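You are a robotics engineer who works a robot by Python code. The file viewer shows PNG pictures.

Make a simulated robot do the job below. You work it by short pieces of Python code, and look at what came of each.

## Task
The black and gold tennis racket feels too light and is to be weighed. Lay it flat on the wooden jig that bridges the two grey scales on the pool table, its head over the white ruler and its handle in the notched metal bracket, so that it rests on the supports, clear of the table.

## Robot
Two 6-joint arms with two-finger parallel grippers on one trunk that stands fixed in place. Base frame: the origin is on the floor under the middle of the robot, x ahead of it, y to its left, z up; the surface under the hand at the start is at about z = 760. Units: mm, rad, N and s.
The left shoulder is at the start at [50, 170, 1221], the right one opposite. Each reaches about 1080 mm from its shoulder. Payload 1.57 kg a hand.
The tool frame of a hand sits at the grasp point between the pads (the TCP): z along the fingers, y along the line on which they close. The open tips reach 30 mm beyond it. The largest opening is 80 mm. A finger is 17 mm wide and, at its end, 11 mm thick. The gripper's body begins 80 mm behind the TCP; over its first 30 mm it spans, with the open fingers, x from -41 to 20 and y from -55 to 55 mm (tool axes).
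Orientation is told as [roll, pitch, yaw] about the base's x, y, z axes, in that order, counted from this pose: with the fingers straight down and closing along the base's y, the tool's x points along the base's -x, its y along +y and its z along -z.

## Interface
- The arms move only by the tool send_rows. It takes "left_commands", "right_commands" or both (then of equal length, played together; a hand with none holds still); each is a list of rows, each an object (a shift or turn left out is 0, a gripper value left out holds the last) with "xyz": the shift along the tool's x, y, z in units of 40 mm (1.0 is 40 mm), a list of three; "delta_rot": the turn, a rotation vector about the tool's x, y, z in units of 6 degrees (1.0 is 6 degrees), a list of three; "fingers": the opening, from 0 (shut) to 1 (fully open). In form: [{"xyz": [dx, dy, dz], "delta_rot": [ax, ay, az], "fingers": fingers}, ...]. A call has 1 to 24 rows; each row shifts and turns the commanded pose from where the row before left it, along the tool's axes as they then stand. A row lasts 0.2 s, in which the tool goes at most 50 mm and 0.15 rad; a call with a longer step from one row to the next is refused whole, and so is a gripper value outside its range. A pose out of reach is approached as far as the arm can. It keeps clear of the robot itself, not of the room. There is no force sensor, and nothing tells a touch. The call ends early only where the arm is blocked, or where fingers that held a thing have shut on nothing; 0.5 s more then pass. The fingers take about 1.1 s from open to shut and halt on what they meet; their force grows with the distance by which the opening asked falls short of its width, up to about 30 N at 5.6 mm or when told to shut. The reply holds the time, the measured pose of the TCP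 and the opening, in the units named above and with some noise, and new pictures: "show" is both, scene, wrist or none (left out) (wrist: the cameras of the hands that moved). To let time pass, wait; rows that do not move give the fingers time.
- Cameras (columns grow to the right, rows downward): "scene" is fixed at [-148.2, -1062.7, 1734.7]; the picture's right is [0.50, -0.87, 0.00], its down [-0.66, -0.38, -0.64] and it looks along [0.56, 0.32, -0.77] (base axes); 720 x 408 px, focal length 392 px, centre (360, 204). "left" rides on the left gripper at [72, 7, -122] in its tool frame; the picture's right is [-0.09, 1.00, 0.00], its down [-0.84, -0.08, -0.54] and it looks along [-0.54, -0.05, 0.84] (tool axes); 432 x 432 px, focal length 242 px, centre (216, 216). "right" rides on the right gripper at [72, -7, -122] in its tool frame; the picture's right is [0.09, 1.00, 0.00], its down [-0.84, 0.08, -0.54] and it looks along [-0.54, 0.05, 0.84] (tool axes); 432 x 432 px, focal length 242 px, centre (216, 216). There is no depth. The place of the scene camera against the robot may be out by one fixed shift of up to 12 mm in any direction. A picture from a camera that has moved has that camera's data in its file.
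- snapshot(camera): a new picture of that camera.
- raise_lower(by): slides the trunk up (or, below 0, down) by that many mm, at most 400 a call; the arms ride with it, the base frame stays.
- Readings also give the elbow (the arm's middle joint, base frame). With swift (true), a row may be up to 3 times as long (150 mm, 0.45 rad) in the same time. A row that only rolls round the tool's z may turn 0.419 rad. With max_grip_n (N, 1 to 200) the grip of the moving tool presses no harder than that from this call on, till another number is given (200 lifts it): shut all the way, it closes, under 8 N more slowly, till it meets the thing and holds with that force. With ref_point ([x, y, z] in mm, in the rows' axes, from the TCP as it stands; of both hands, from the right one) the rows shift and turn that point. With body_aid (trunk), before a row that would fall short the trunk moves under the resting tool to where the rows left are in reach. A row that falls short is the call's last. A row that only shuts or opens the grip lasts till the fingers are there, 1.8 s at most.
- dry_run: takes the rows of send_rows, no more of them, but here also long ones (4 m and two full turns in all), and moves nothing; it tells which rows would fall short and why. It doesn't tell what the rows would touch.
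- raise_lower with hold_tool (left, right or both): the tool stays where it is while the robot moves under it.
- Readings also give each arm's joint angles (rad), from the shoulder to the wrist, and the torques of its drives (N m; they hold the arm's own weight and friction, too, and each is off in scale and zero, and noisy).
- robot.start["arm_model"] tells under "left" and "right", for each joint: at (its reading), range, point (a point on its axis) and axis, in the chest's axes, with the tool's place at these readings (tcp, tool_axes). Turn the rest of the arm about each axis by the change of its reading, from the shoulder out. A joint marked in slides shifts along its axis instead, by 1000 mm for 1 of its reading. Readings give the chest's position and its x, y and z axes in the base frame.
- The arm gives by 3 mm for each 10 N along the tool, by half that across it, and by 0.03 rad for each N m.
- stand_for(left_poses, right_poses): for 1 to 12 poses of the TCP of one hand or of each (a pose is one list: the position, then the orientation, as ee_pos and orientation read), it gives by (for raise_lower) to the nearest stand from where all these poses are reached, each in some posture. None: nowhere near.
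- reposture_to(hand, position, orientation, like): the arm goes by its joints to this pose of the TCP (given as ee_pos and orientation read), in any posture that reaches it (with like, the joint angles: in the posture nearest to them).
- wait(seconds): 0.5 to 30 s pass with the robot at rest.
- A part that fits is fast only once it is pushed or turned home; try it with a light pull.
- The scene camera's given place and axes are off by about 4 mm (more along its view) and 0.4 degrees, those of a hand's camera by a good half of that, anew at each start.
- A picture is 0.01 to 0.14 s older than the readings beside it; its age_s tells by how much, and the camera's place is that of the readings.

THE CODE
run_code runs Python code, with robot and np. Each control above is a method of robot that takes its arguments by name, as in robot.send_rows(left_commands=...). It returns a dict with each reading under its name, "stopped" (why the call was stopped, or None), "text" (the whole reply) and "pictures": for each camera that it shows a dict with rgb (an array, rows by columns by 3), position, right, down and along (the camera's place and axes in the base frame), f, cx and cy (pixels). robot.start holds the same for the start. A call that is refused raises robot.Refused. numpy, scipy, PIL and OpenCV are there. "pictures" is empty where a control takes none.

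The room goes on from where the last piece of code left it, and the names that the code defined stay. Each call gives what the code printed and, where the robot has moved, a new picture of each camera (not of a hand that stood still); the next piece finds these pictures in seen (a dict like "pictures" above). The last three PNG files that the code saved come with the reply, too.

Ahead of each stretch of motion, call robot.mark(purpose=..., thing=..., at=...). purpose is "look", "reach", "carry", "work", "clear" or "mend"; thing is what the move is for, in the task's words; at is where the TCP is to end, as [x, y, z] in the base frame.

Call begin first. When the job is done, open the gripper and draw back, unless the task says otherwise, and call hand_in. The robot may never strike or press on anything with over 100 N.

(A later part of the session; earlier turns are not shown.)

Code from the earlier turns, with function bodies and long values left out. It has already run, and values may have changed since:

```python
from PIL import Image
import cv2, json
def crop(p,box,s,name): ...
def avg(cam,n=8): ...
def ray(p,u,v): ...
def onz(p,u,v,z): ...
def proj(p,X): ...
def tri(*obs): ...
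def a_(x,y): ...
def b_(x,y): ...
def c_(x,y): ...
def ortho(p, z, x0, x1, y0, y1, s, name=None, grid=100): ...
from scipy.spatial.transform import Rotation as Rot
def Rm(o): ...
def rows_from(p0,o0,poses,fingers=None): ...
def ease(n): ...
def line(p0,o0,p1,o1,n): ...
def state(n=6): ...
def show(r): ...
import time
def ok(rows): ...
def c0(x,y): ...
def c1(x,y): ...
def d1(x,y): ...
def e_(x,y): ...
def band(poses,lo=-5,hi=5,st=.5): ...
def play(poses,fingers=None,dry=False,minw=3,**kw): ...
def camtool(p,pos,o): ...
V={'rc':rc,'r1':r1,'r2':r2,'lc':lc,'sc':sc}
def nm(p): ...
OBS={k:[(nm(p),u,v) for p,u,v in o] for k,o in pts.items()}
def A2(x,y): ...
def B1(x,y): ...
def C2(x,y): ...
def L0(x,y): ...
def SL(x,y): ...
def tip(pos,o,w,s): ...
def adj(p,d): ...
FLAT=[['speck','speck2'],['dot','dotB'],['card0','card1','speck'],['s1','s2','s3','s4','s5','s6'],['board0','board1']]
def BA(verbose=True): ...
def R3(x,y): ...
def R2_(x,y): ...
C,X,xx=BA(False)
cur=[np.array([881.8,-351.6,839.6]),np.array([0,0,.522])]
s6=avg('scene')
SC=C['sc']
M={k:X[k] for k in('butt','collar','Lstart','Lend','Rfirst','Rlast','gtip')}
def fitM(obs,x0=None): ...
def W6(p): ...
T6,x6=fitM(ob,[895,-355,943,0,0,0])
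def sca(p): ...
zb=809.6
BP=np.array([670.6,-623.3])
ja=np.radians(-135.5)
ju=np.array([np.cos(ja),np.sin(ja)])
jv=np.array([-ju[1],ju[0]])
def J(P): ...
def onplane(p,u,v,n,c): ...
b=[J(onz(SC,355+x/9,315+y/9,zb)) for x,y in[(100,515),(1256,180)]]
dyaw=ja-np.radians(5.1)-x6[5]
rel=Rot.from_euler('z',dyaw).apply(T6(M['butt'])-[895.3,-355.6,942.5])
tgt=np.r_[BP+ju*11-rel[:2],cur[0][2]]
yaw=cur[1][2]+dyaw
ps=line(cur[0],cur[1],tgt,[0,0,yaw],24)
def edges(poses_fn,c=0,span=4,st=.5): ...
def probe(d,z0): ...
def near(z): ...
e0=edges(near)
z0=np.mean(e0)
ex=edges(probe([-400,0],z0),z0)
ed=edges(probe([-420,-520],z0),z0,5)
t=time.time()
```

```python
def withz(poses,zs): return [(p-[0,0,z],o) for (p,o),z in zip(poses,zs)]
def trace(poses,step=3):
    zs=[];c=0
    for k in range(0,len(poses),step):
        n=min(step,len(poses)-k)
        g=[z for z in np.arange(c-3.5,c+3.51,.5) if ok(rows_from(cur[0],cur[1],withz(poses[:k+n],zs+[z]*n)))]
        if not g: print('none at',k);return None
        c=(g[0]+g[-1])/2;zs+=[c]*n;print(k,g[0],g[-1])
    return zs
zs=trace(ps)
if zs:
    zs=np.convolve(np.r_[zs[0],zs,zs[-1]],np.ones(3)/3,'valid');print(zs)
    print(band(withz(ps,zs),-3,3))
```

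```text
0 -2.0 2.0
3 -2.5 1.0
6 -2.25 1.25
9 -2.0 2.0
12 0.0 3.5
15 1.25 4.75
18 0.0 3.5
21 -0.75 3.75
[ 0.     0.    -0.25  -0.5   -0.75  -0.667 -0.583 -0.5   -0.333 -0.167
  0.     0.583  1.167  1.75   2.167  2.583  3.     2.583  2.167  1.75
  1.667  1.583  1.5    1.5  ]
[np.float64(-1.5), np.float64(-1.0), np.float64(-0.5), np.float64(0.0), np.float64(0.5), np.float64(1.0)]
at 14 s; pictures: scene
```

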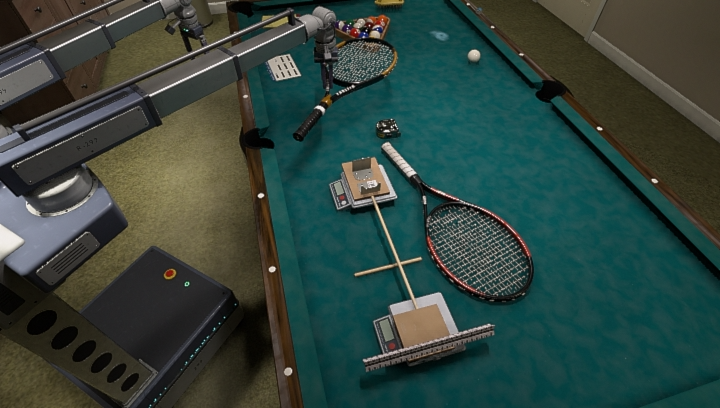

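```python
robot.mark(purpose='carry',thing='black and gold tennis racket',at=[float(tgt[0]),float(tgt[1]),868])
r=robot.send_rows(right_commands=rows_from(cur[0],cur[1],withz(ps,zs-.25)));show(r)
print([l for l in r['text'].split('\n') if 'reach' in l or 'block' in l])
cur=[tgt.copy(),np.array([0,0,yaw])];rd7=r
r7=avg('right');s7=avg('scene')
crop(s7,(320,120,560,408),4.5,'a.png')
crop(r7,(0,0,432,432),2.5,'b.png')
crop(s7,(330,125,430,245),10,'c.png')
```

```text
None {'time': 17.1, 'right_ee_pos': [647.7, -662.4, 941.9], 'right_orientation': [-0.004, 0.001, -0.887], 'right_width': 12.1, 'right_joint angles': [0.688, 0.0, 0.187, 0.187, -0.003, -1.571, 0.201], 'right_joint torques': [1.17, -0.05, 0.03, 0.24, -0.1, -0.12, 0.01], 'left_ee_pos': [794.3, 170.0, 942.8], 'chest position': [1.4, -0.5, 1163.8]}
["right hand out of reach, approached as far as the arm can: row 14 (row 14: the arm can't take that pose from this posture; short by 12.0 mm and 0.052 rad)"]
at 17 s; pictures: scene, right, a.png, b.png, c.png
```

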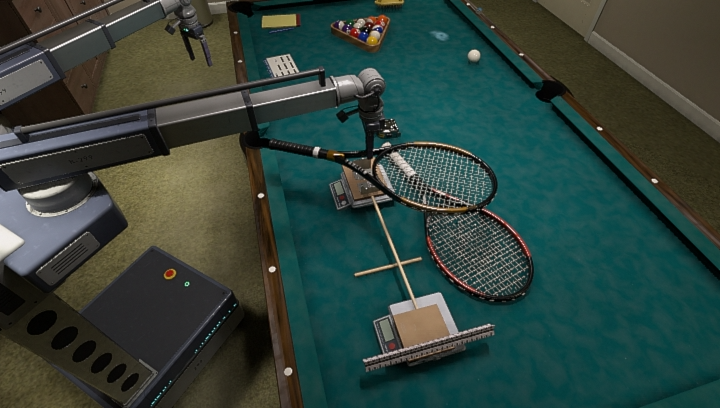

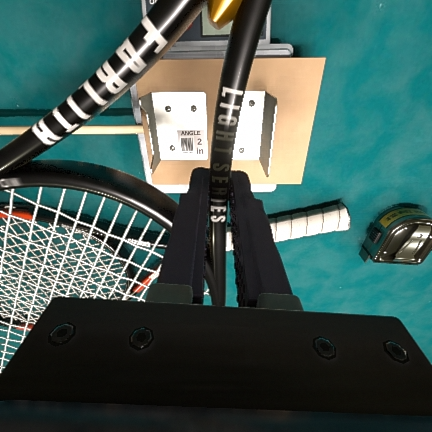

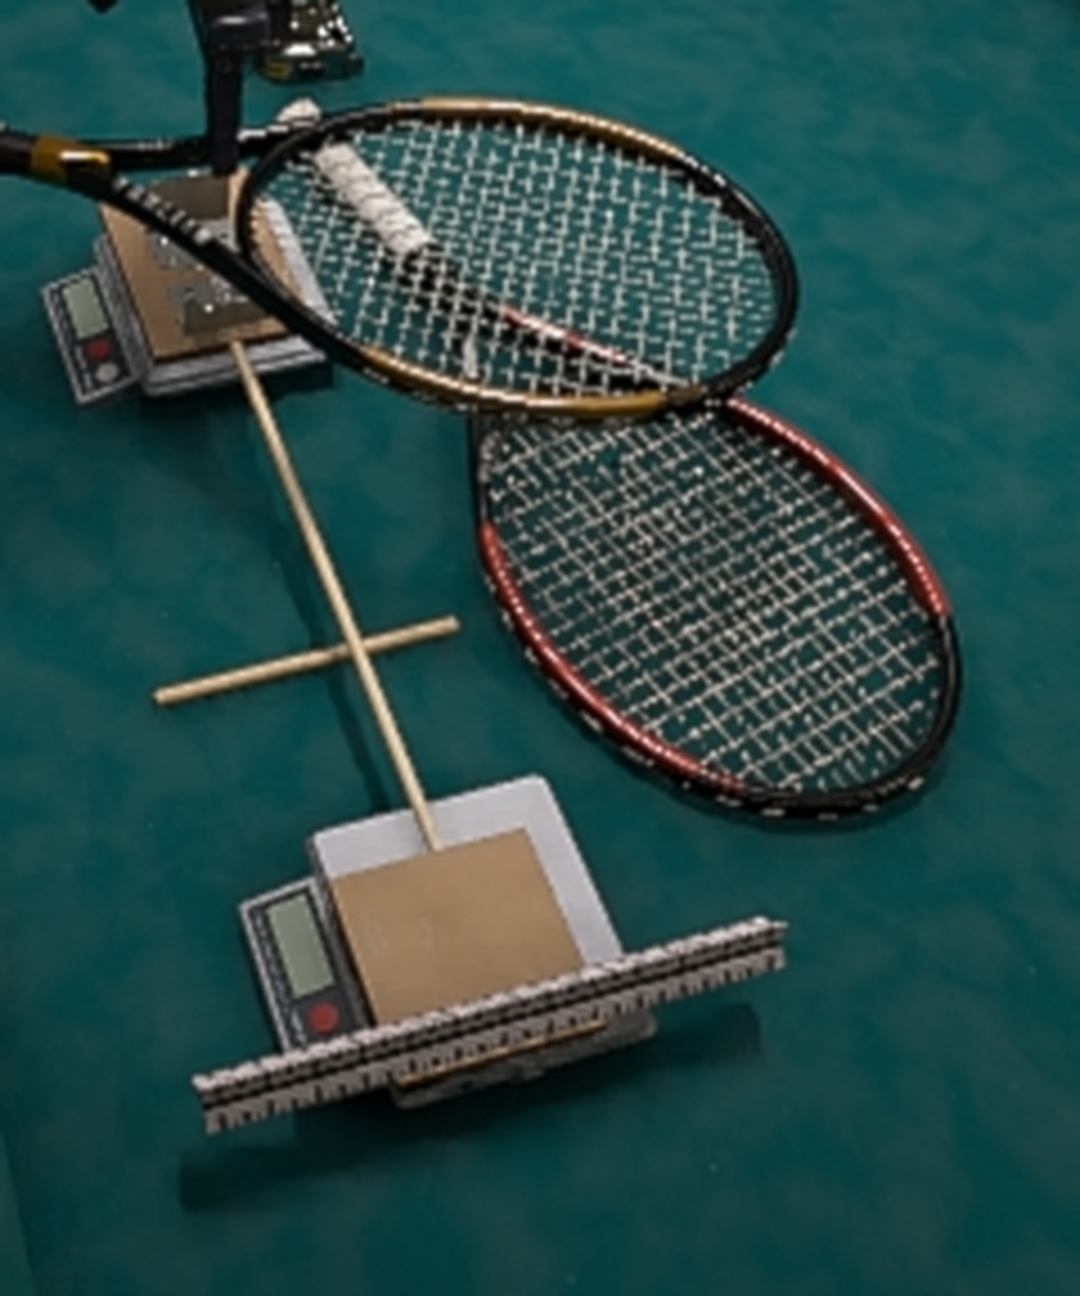

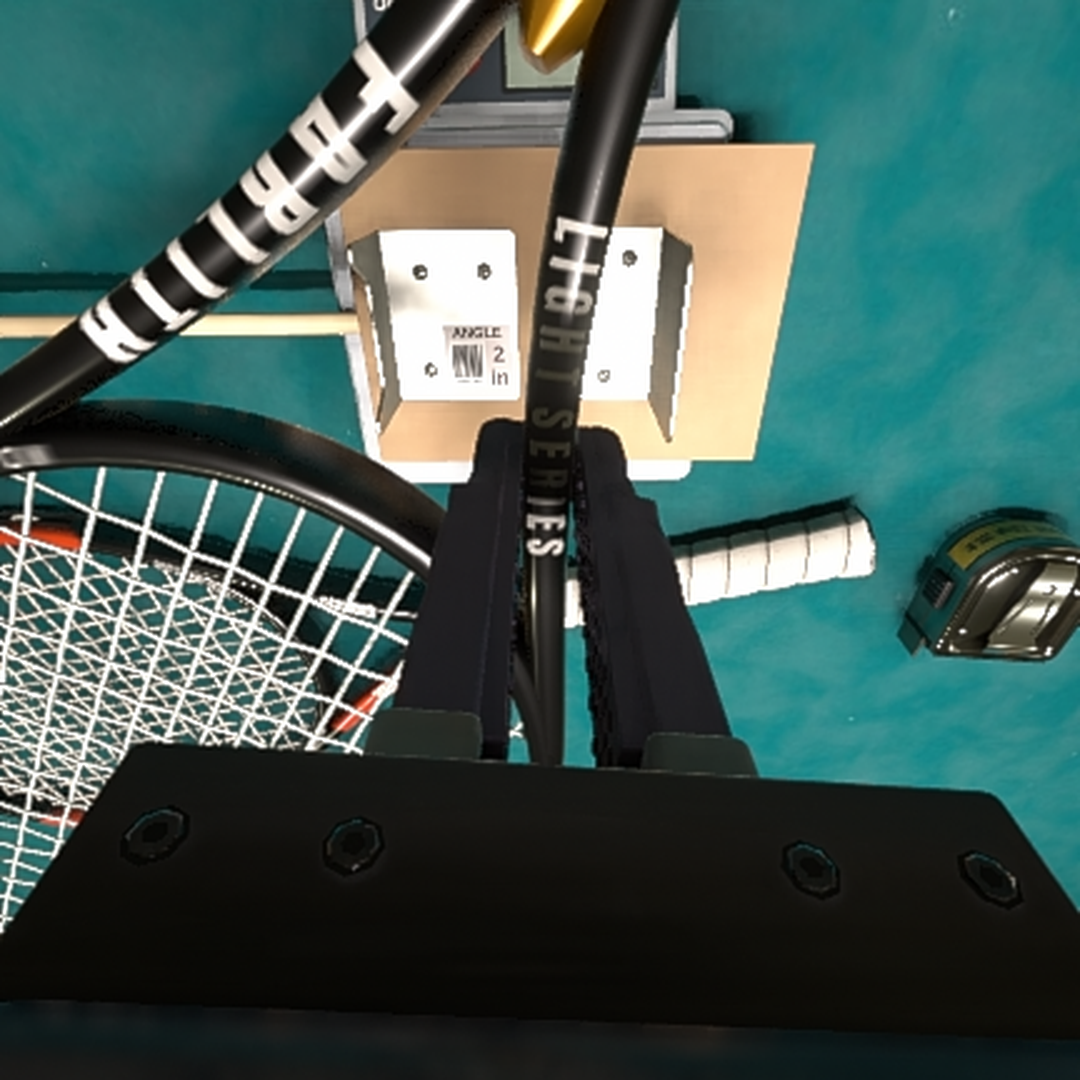

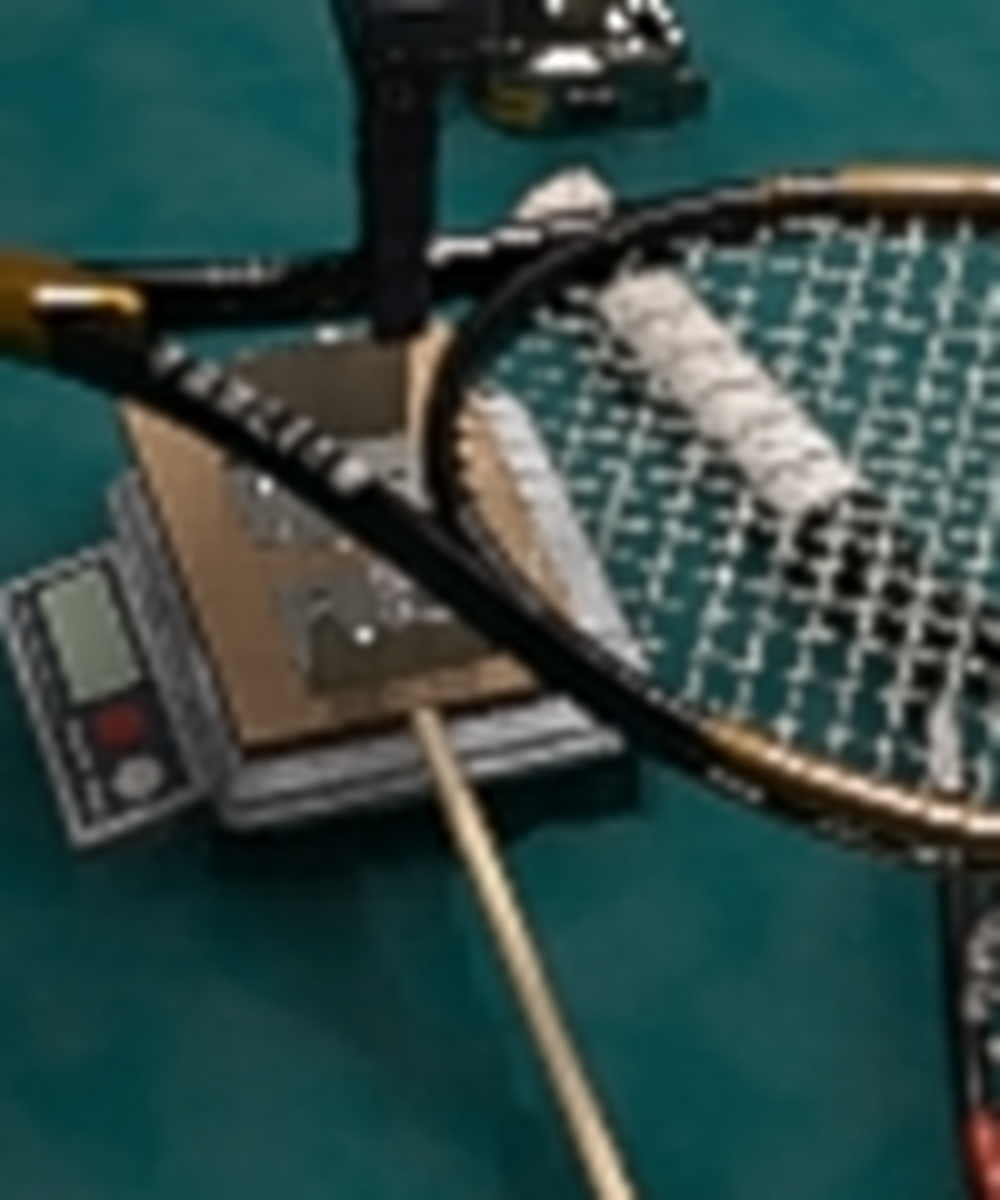

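```python
V['r7']=r7
def R7(x,y): return('r7',x/2.5,y/2.5)
for k,xy in dict(s1=(420,271),s2=(484,271),s4=(629,258),s6=(603,376),board1=(815,144),nb_corner=(380,231)).items(): OBS[k].append(R7(*xy))
OBS['board2']=[R7(753,460),('sc',240+1078/8,120+294/8)]
OBS['bp0']=[R7(663,227),('rc',100+499/6,170+606/6)];OBS['bp1']=[R7(648,400),('rc',100+352/6,170+699/6)]
OBS['s7']=[R7(431,370),('r1',412/7,1161/7)]
FLAT[3]+=['s7'];FLAT[4]+=['board2']
C,X,xx=BA(False);SC=C['sc']
for k in('bp0','bp1','nb_corner','board0','board1','board2','s1','s7','butt'):print(k,X[k],J(X[k]))
print(J(onz(C['r7'],400/2.5,400/2.5,812)))
print('notch',[J(onplane(C['r7'],x/2.5,y/2.5,ju,103.5)) for x,y in[(350,243),(352,265),(372,290),(384,392),(376,430)]])
crop(r7,(120,70,300,200),7,'a.png')
print(ps[12],ps[13])
cur=[np.array([647.7,-662.4,943.1]),np.array([0,0,-.887])]
ps2=line(cur[0],cur[1],tgt,[0,0,yaw],12)
zs=trace(ps2,2)
```

```text
[[ 9.752  0.897  0.997  4.706  8.786  3.704]
 [-1.638  2.363 10.036  2.142  1.32   0.32 ]
 [ 2.528  0.238  0.725 -1.232  2.706  1.401]] 34.82405085683247
bp0 [ 647.879 -600.761  812.777] [  0.4 -32.  812.8]
bp1 [ 694.898 -646.261  809.566] [ -1.2  33.4 809.6]
nb_corner [ 575.709 -673.773  810.966] [103.1 -30.5 811. ]
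board0 [ 549.184 -665.228  809.3  ] [116.  -55.2 809.3]
board1 [ 665.898 -547.944  809.668] [-49.5 -57.  809.7]
board2 [ 749.683 -631.301  809.672] [-50.8  61.1 809.7]
s1 [ 594.672 -674.043  811.276] [ 89.7 -17.  811.3]
s7 [ 621.137 -700.422  811.093] [ 89.3  20.3 811.1]
butt [ 596.757 -423.959  776.494] [ -87.1 -193.9  776.5]
[103.2  32.8 812. ]
notch [array([103.5, -31. , 849.3]), array([103.5, -24.9, 850.8]), array([103.5, -14. , 831. ]), array([103.5,  21.7, 834.3]), array([103.5,  29.5, 852.4])]
(array([ 662.174, -643.161,  943.1  ]), array([ 0.   ,  0.   , -0.803])) (array([ 639.294, -671.469,  943.1  ]), array([ 0.   ,  0.   , -0.938]))
0 -1.0 3.0
2 -1.5 2.5
4 -2.5 2.0
6 -1.75 2.25
8 -1.75 2.25
10 -1.25 2.75
at 17 s; pictures: scene, a.png
```

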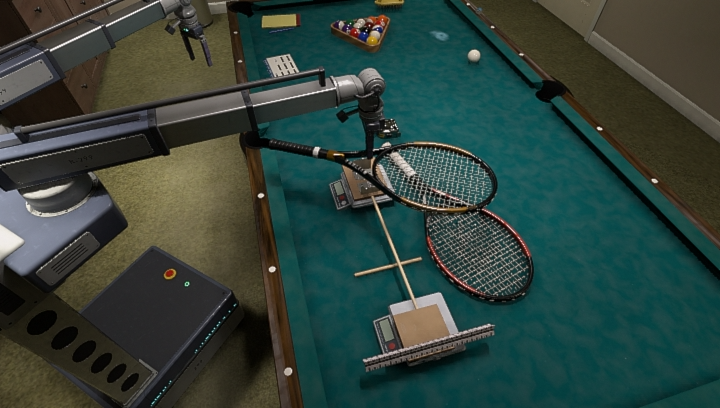

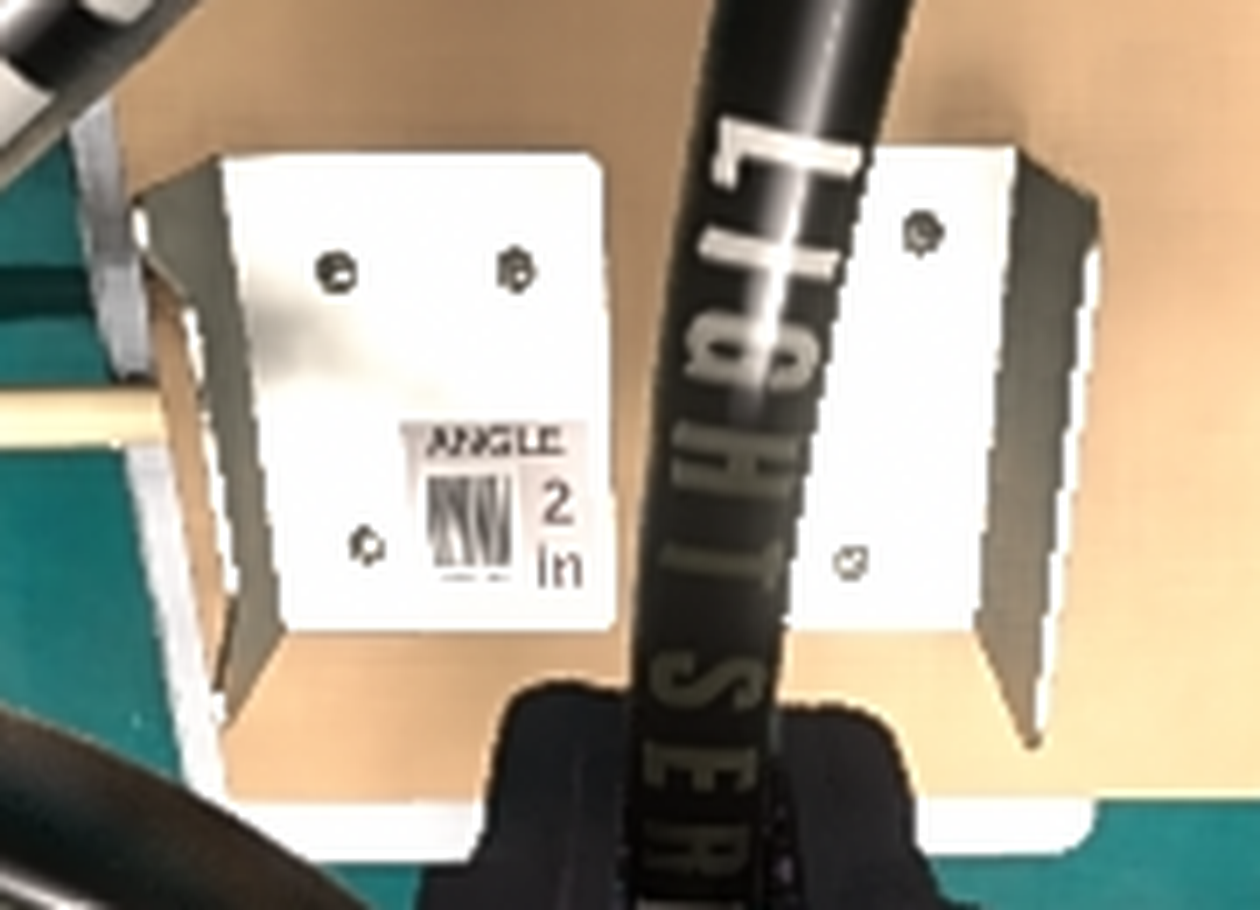

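```python
BP=BP+jv*1.3
tgt[:2]+=jv*1.3
ps2=line(cur[0],cur[1],tgt,[0,0,yaw],12)
r=robot.send_rows(right_commands=rows_from(cur[0],cur[1],withz(ps2,[.3]*12)));show(r)
print([l for l in r['text'].split('\n') if 'reach' in l or 'block' in l])
cur=[tgt.copy(),np.array([0,0,yaw])];rd8=r;print(cur)
r8=avg('right');s8=avg('scene')
crop(s8,(330,220,540,408),6,'a.png')
crop(r8,(0,0,432,432),2.5,'b.png')
crop(s8,(330,125,430,245),10,'c.png')
```

```text
None {'time': 20.1, 'right_ee_pos': [474.2, -876.1, 943.3], 'right_orientation': [0.002, -0.002, -1.909], 'right_width': 12.1, 'right_joint angles': [1.03, 0.0, 0.209, 0.209, 0.0, -1.567, 0.878], 'right_joint torques': [0.73, -0.1, -0.33, -0.21, -0.12, -0.06, -0.02], 'left_ee_pos': [793.9, 169.8, 943.1], 'chest position': [1.0, -1.0, 1163.8]}
[]
[array([ 476.491, -874.95 ,  943.1  ]), array([ 0.   ,  0.   , -1.903])]
at 20 s; pictures: scene, right, a.png, b.png, c.png
```

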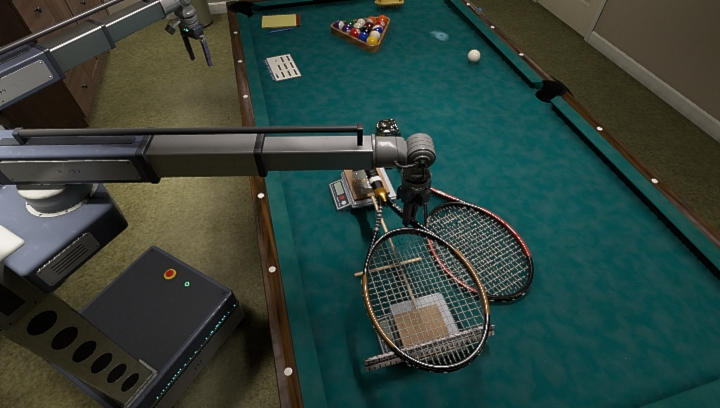

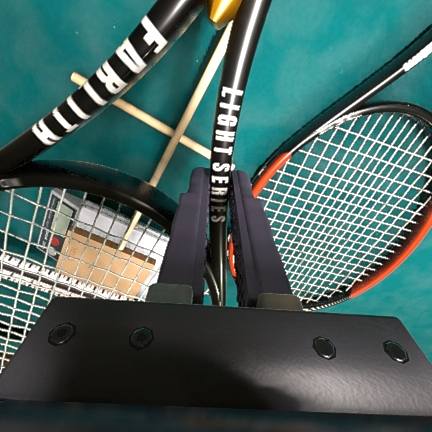

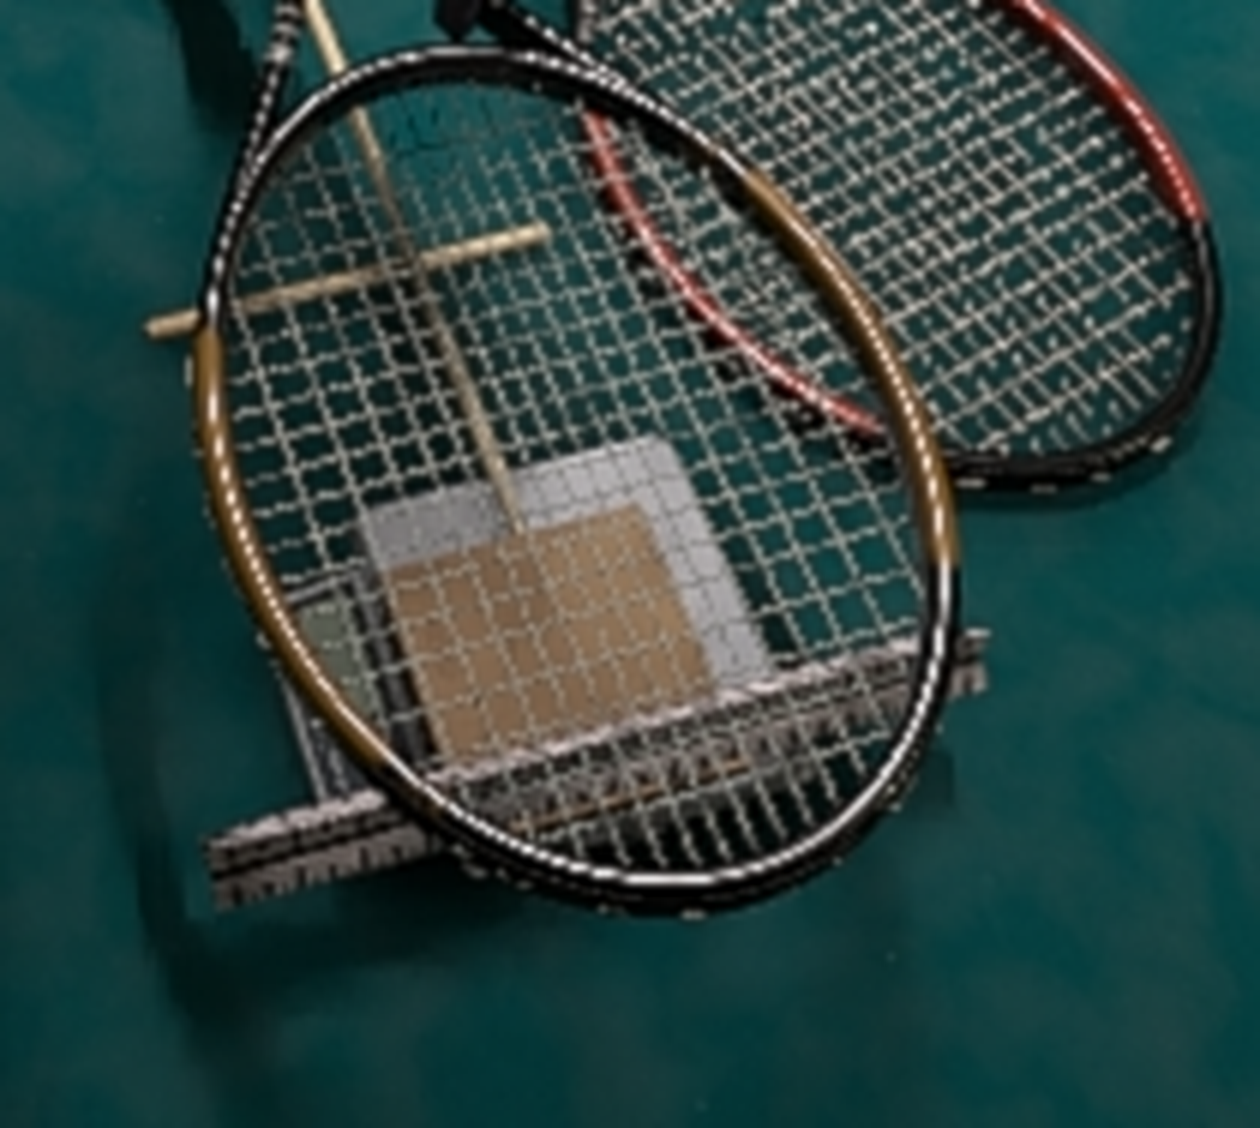

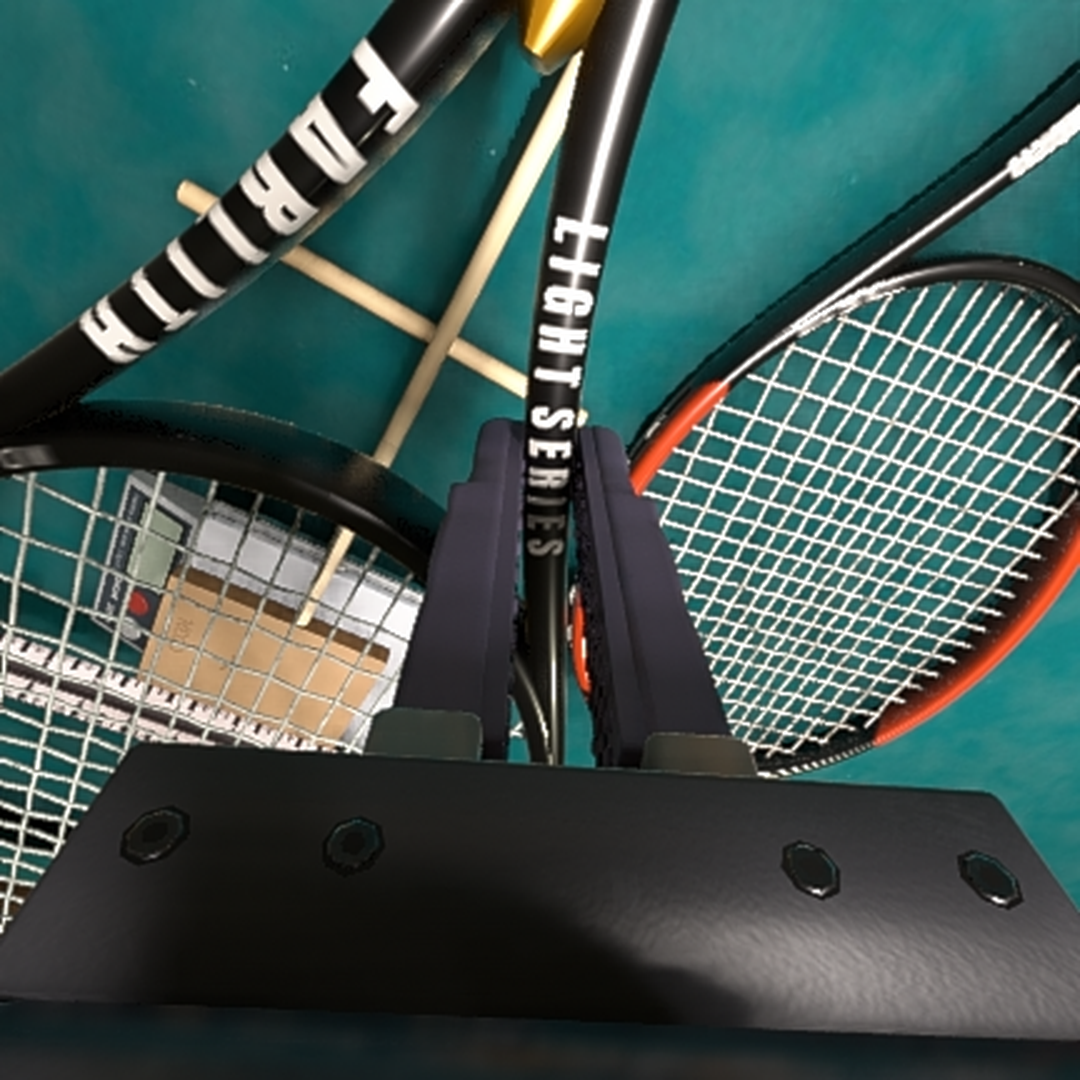

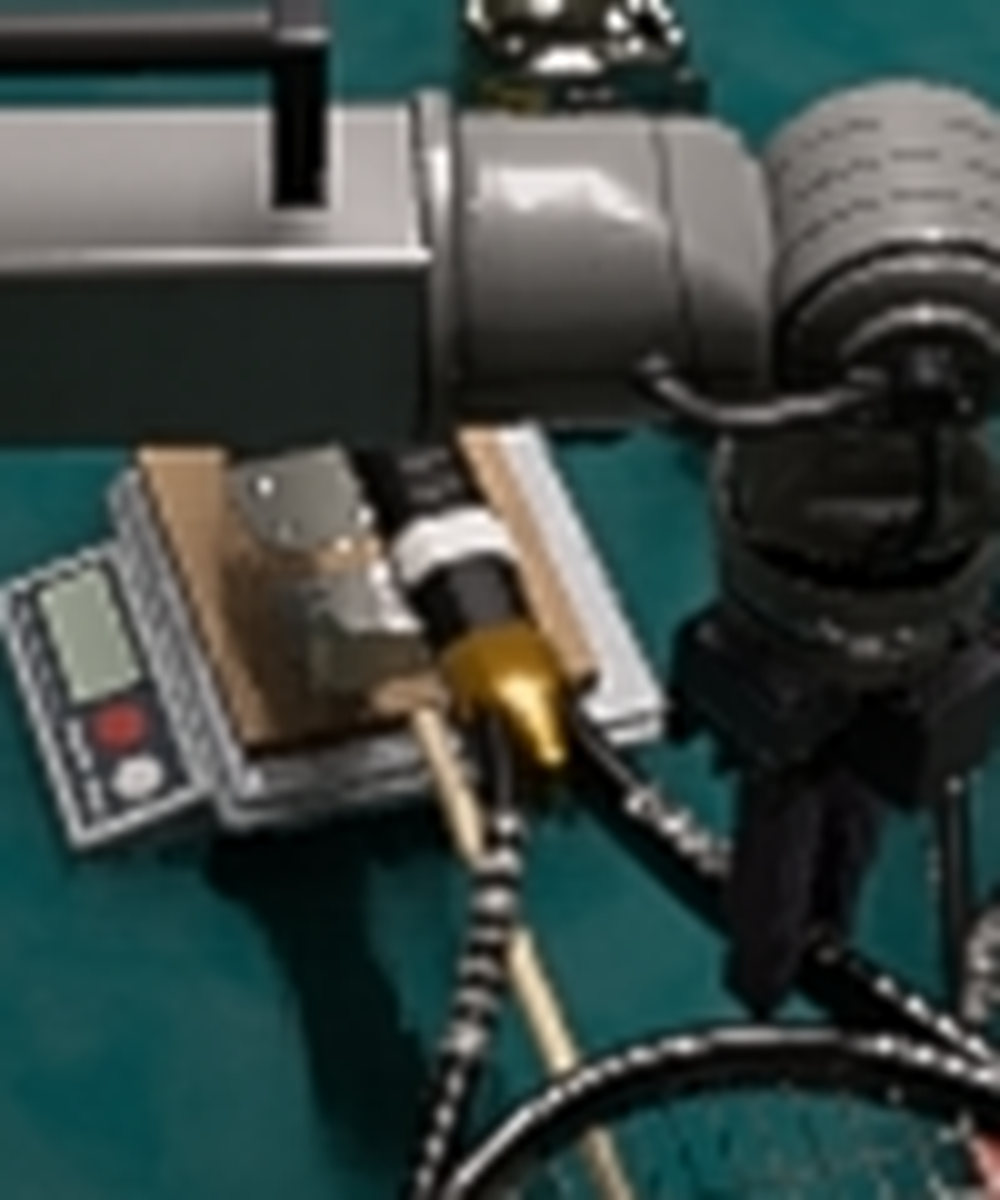

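```python
M={k:X[k] for k in('butt','collar','Lstart','Lend','Rfirst','Rlast','gtip')}
M['gR0']=tri((SC,*C2(728,706)[1:]),(C['r2'],151/2.5,381/2.5))[0];M['gR1']=tri((SC,*C2(818,492)[1:]),(C['r2'],122/2.5,605/2.5))[0]
print(M['gR0'],M['gR1'])
M['gR0']=onz(C['r2'],150/2.5,382/2.5,782);M['gR1']=onz(C['r2'],121/2.5,605/2.5,782);M['gL0']=onz(C['r2'],525/2.5,545/2.5,782)
M['gL1']=onz(SC,*C2(464,437)[1:],782)
print({k:v.round(1) for k,v in M.items()})
r8a=adj(r8,xx[6:12])
WP=[('Lstart',583,220),('Lend',543,557),('Rfirst',386,86),('Rlast',111,329),('gtip',543,72)]
ob=[(k,r8a,x/2.5,y/2.5) for k,x,y in WP]
ob+=[(k,SC,330+x/10,125+y/10) for k,x,y in[('collar',460,531),('Rfirst',508,824),('Rlast',468,1038),('gtip',553,764),('Lstart',634,797)]]
ob+=[(k,SC,330+x/6,220+y/6) for k,x,y in[('gR0',209,334),('gR1',383,757),('gL0',749,175),('gL1',944,566)]]
T8,x8=fitM(ob,[474,-876,942,0,0,-2.46])
for k in M: print(k,J(T8(M[k])))
ob=[(k,C['r7'],x/2.5,y/2.5) for k,x,y in WP]+[('Rfirst',SC,347,160.5),('Rlast',SC,365.2,172.1),('gR0',SC,400.5,198.2),('gL0',SC,414,143),('gL1',SC,320+678/4.5,120+155/4.5),('gR1',SC,320+668/4.5,120+398/4.5)]
T7,x7=fitM(ob,[647,-662,942,0,0,-1.45]);print(proj(SC,T7(M['butt'])),proj(SC,T7(M['collar'])),T7(M['butt']))
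print('head board',[ (J(tri((r8a,a/2.5,b/2.5),(SC,320+x/6,230+y/6))[0]),J(onz(r8a,a/2.5,b/2.5,zb))) for a,b,x,y in[(171,575,441,514),(388,662,701,444)]])
print('ridge',[J(onplane(r8a,x/2.5,y/2.5,ju,609)) for x,y in[(10,695),(140,738)]])
crop(s7,(250,130,350,170),12,'a.png');crop(r8,(0,180,170,320),7,'b.png')
```

```text
[1043.1 -504.1  781.3] [1202.6 -471.2  800. ]
{'butt': array([ 596.8, -424. ,  776.5]), 'collar': array([ 746.2, -412.6,  788.8]), 'Lstart': array([ 847.2, -382.3,  782.3]), 'Lend': array([ 910.8, -344.7,  784. ]), 'Rfirst': array([ 850.1, -421. ,  783.5]), 'Rlast': array([ 917.6, -446.3,  782.9]), 'gtip': array([ 833. , -401.5,  786. ]), 'gR0': array([1044.1, -504.5,  782. ]), 'gR1': array([1217.7, -474.7,  782. ]), 'gL0': array([1013.7, -271.8,  782. ]), 'gL1': array([1187.3, -264.7,  782. ])}
res [0.8 0.6 0.9 0.9 3.3 1.1 0.7 0.5 1.7 1.7 0.7 0.7 0.7 1. ]
pose [ 474.524 -875.308  941.506] [   0.217   -1.479 -140.145]
butt [ 14.2  -3.5 917. ]
collar [163.7  -4.3 933.2]
Lstart [266.9  17.7 929.5]
Lend [333.3  50.  932.9]
Rfirst [266.7 -21.1 930.6]
Rlast [331.9 -51.8 931.6]
gtip [251.2  -0.3 932.8]
gR0 [ 453.3 -120.   933.8]
gR1 [ 628.7 -104.4  938.4]
gL0 [441.8 114.3 933.9]
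gL1 [615.3 107.4 938.4]
res [1.2 0.5 0.6 0.7 2.5 0.6 0.4 1.3 0.7 0.8 0.7]
pose [ 647.759 -660.997  942.018] [ -0.432  -1.009 -81.714]
[271.851 143.873] [316.446 149.754] [ 536.466 -376.147  920.784]
head board [(array([512. , -59.1, 808.3]), array([510.6, -59. , 809.6])), (array([510.7,  58.1, 808. ]), array([509.1,  58.1, 809.6]))]
ridge [array([ 609. , -105.8,  833.6]), array([609. , -40.7, 833.6])]
at 20 s; pictures: a.png, b.png
```

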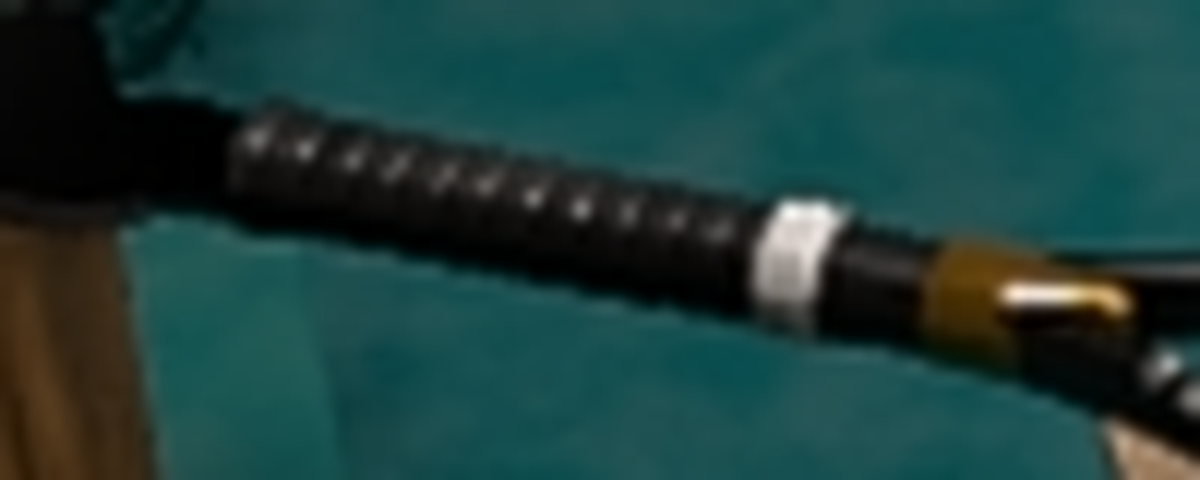

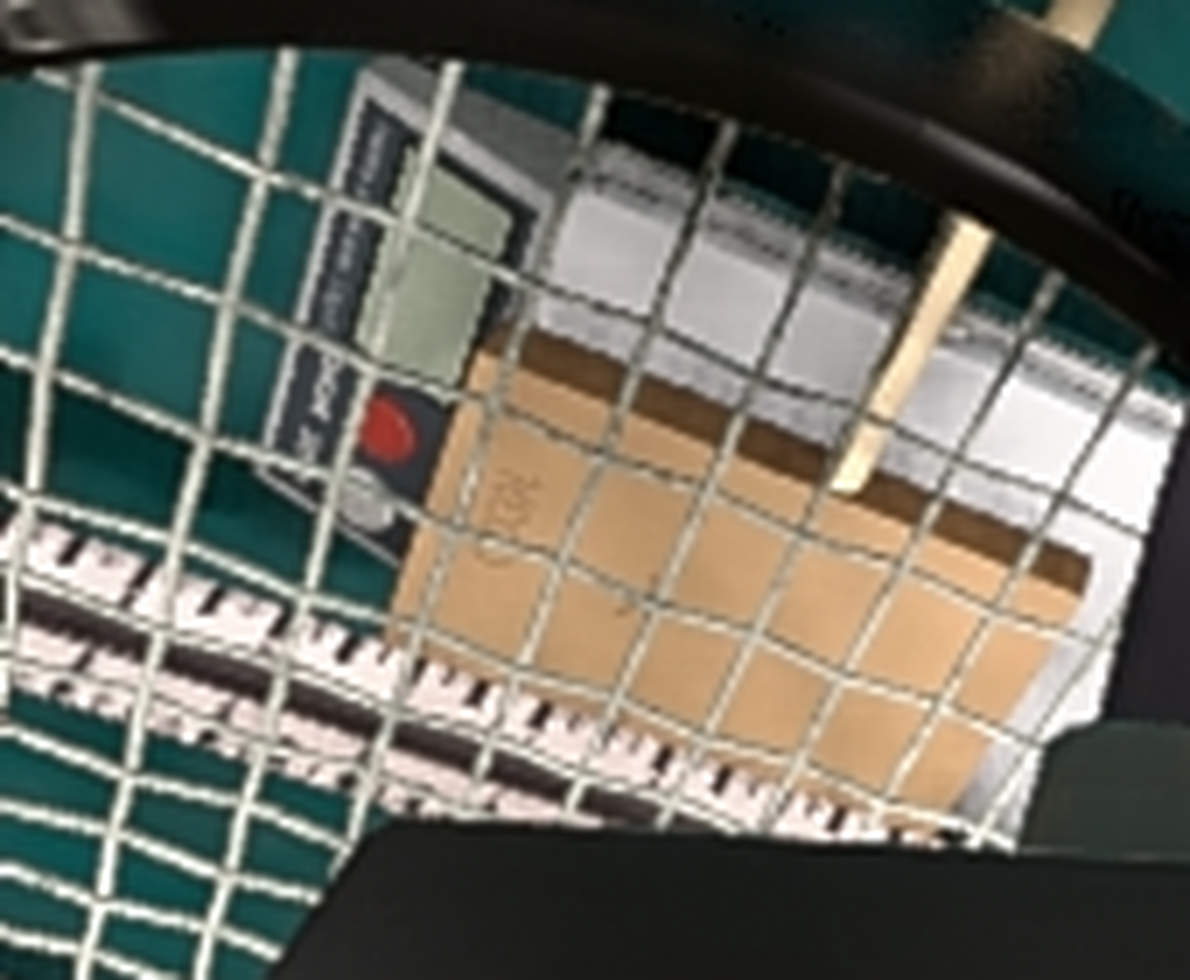

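```python
def jortho(p,z,a0,a1,w,s,name=None):
    aa=np.arange(a0,a1,1/s);bb=np.arange(-w,w,1/s)
    Aa,Bb=np.meshgrid(aa,bb,indexing='ij')
    P=BP+Aa[...,None]*ju+Bb[...,None]*jv
    uv=proj(p,np.concatenate([P,np.full(Aa.shape+(1,),float(z))],-1))-.5
    im=cv2.remap(np.array(p['rgb']).astype(np.float32),uv[...,0].astype(np.float32),uv[...,1].astype(np.float32),cv2.INTER_CUBIC).clip(0,255)
    im=(255*(im/255)**.7).astype(np.uint8)
    for b in(-20,0,20): cv2.line(im,(int((b+w)*s),0),(int((b+w)*s),im.shape[0]),(255,255,0),1)
    for a in range(0,int(a1),50):
        cv2.line(im,(0,int((a-a0)*s)),(25,int((a-a0)*s)),(255,255,0),1);cv2.putText(im,str(a),(2,int((a-a0)*s)-2),0,.45,(255,255,255),1)
    if name: Image.fromarray(im).save(name)
    return im
Image.fromarray(np.hstack([jortho(sca(s8),919,-20,300,50,4),jortho(sca(s6),831,-20,300,50,4),jortho(sca(s6),848,-20,300,50,4)])).save('a.png')
```

```text
at 20 s; pictures: a.png
```

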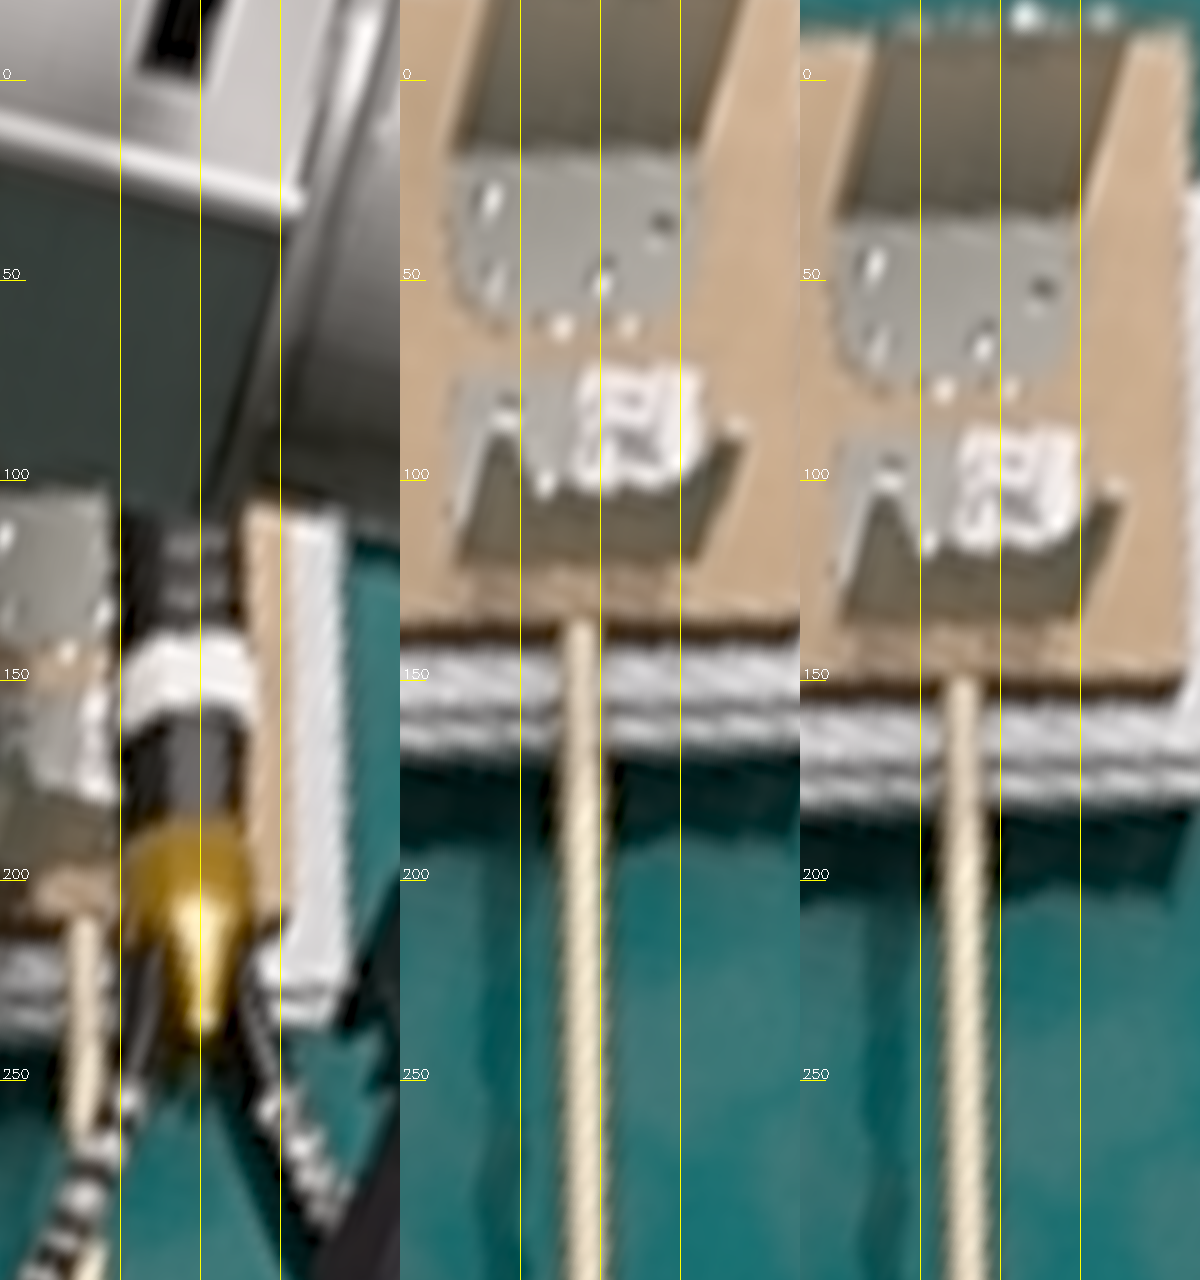

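```python
o1=(Rot.from_rotvec(np.r_[jv,0]*np.radians(.5))*Rot.from_euler('z',yaw-.008)).as_euler('xyz')
p1=cur[0]+np.r_[jv*3-ju*2,0]
robot.mark(purpose='carry',thing='black and gold tennis racket',at=[478,-877,868])
r=play(line(cur[0],cur[1],p1,o1,2))
print('moved by',J(r['right_ee_pos'])-J(rd8['right_ee_pos']),o1)
r9=avg('right');s9=avg('scene')
Image.fromarray(np.hstack([jortho(sca(s8),919,80,300,50,5),jortho(sca(s9),920.5,80,300,50,5)])).save('a.png')
```

```text
band [np.float64(-1.5), np.float64(-1.0), np.float64(-0.5), np.float64(0.0), np.float64(0.5), np.float64(1.0), np.float64(1.5), np.float64(2.0), np.float64(2.5), np.float64(3.0)]
None {'time': 20.9, 'right_ee_pos': [477.3, -874.6, 941.9], 'right_orientation': [0.006, 0.014, -1.921], 'right_width': 12.1, 'right_joint angles': [1.03, 0.0, 0.211, 0.211, 0.014, -1.573, 0.888], 'right_joint torques': [0.14, -0.07, -0.36, -0.13, 0.02, -0.06, -0.05], 'left_ee_pos': [794.0, 169.7, 943.1], 'chest position': [1.1, -1.0, 1163.8]}
[]
moved by [-3.3  1.1 -1.4] [ 0.004  0.008 -1.911]
at 21 s; pictures: scene, right, a.png
```

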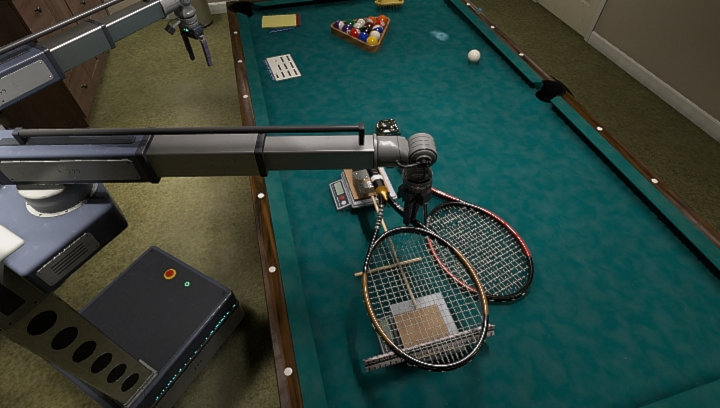

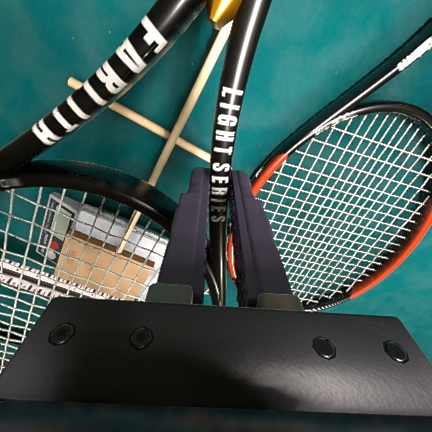

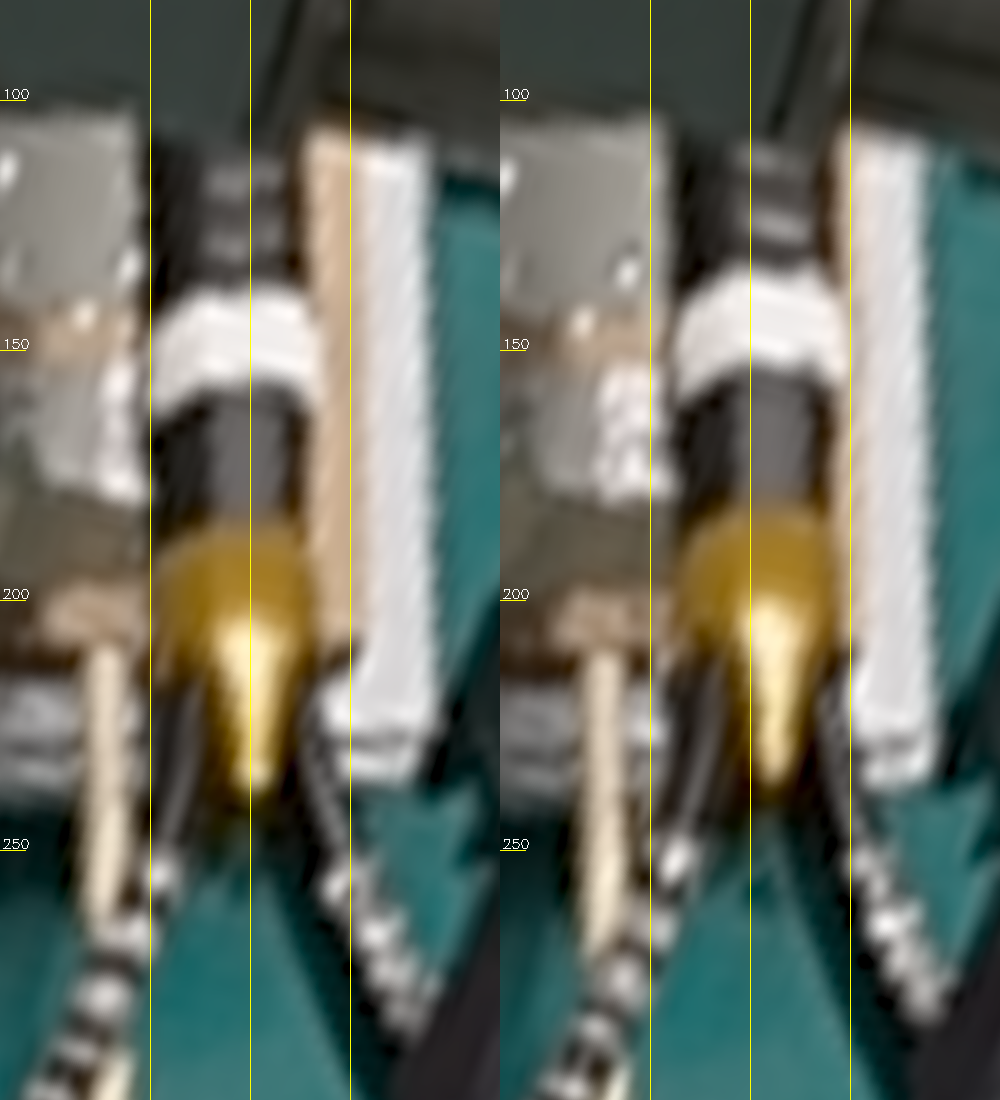

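```python
r=robot.raise_lower(by=-73);show(r);cur[0][2]-=73
r10=avg('right');s10=avg('scene')
def shift(a,b,box):
    x0,y0,x1,y1=box
    g=lambda p:np.array(p['rgb'],np.float32).min(2)
    T=g(a)[y0:y1,x0:x1];I=g(b)[y0-8:y1+8,x0-8:x1+8]
    T=cv2.resize(T,None,fx=5,fy=5,interpolation=cv2.INTER_CUBIC);I=cv2.resize(I,None,fx=5,fy=5,interpolation=cv2.INTER_CUBIC)
    m=cv2.matchTemplate(I,T,cv2.TM_CCOEFF_NORMED);_,v,_,l=cv2.minMaxLoc(m);return (l[0]/5-8,l[1]/5-8,round(v,2))
BX=[(36,122,54,140),(143,24,163,44),(221,86,243,110),(100,68,120,88)]
print(np.array([shift(r9,r10,b) for b in BX]))
crop(s10,(330,220,540,408),6,'a.png')
crop(r10,(0,0,432,432),2.5,'b.png')
crop(s10,(330,135,430,255),10,'c.png')
```

```text
None {'time': 22.3, 'right_ee_pos': [475.8, -874.8, 869.8], 'right_orientation': [0.003, 0.008, -1.92], 'right_width': 12.1, 'right_joint angles': [1.028, 0.0, 0.211, 0.211, 0.009, -1.573, 0.888], 'right_joint torques': [0.8, -0.05, -0.32, -0.15, 0.05, -0.08, -0.04], 'left_ee_pos': [792.8, 168.3, 871.3], 'chest position': [1.6, -0.8, 1092.1]}
[[-0.2  0.2  1. ]
 [ 0.   0.   1. ]
 [ 0.   0.   1. ]
 [-0.2  0.   1. ]]
at 22 s; pictures: scene, right, left, a.png, b.png, c.png
```

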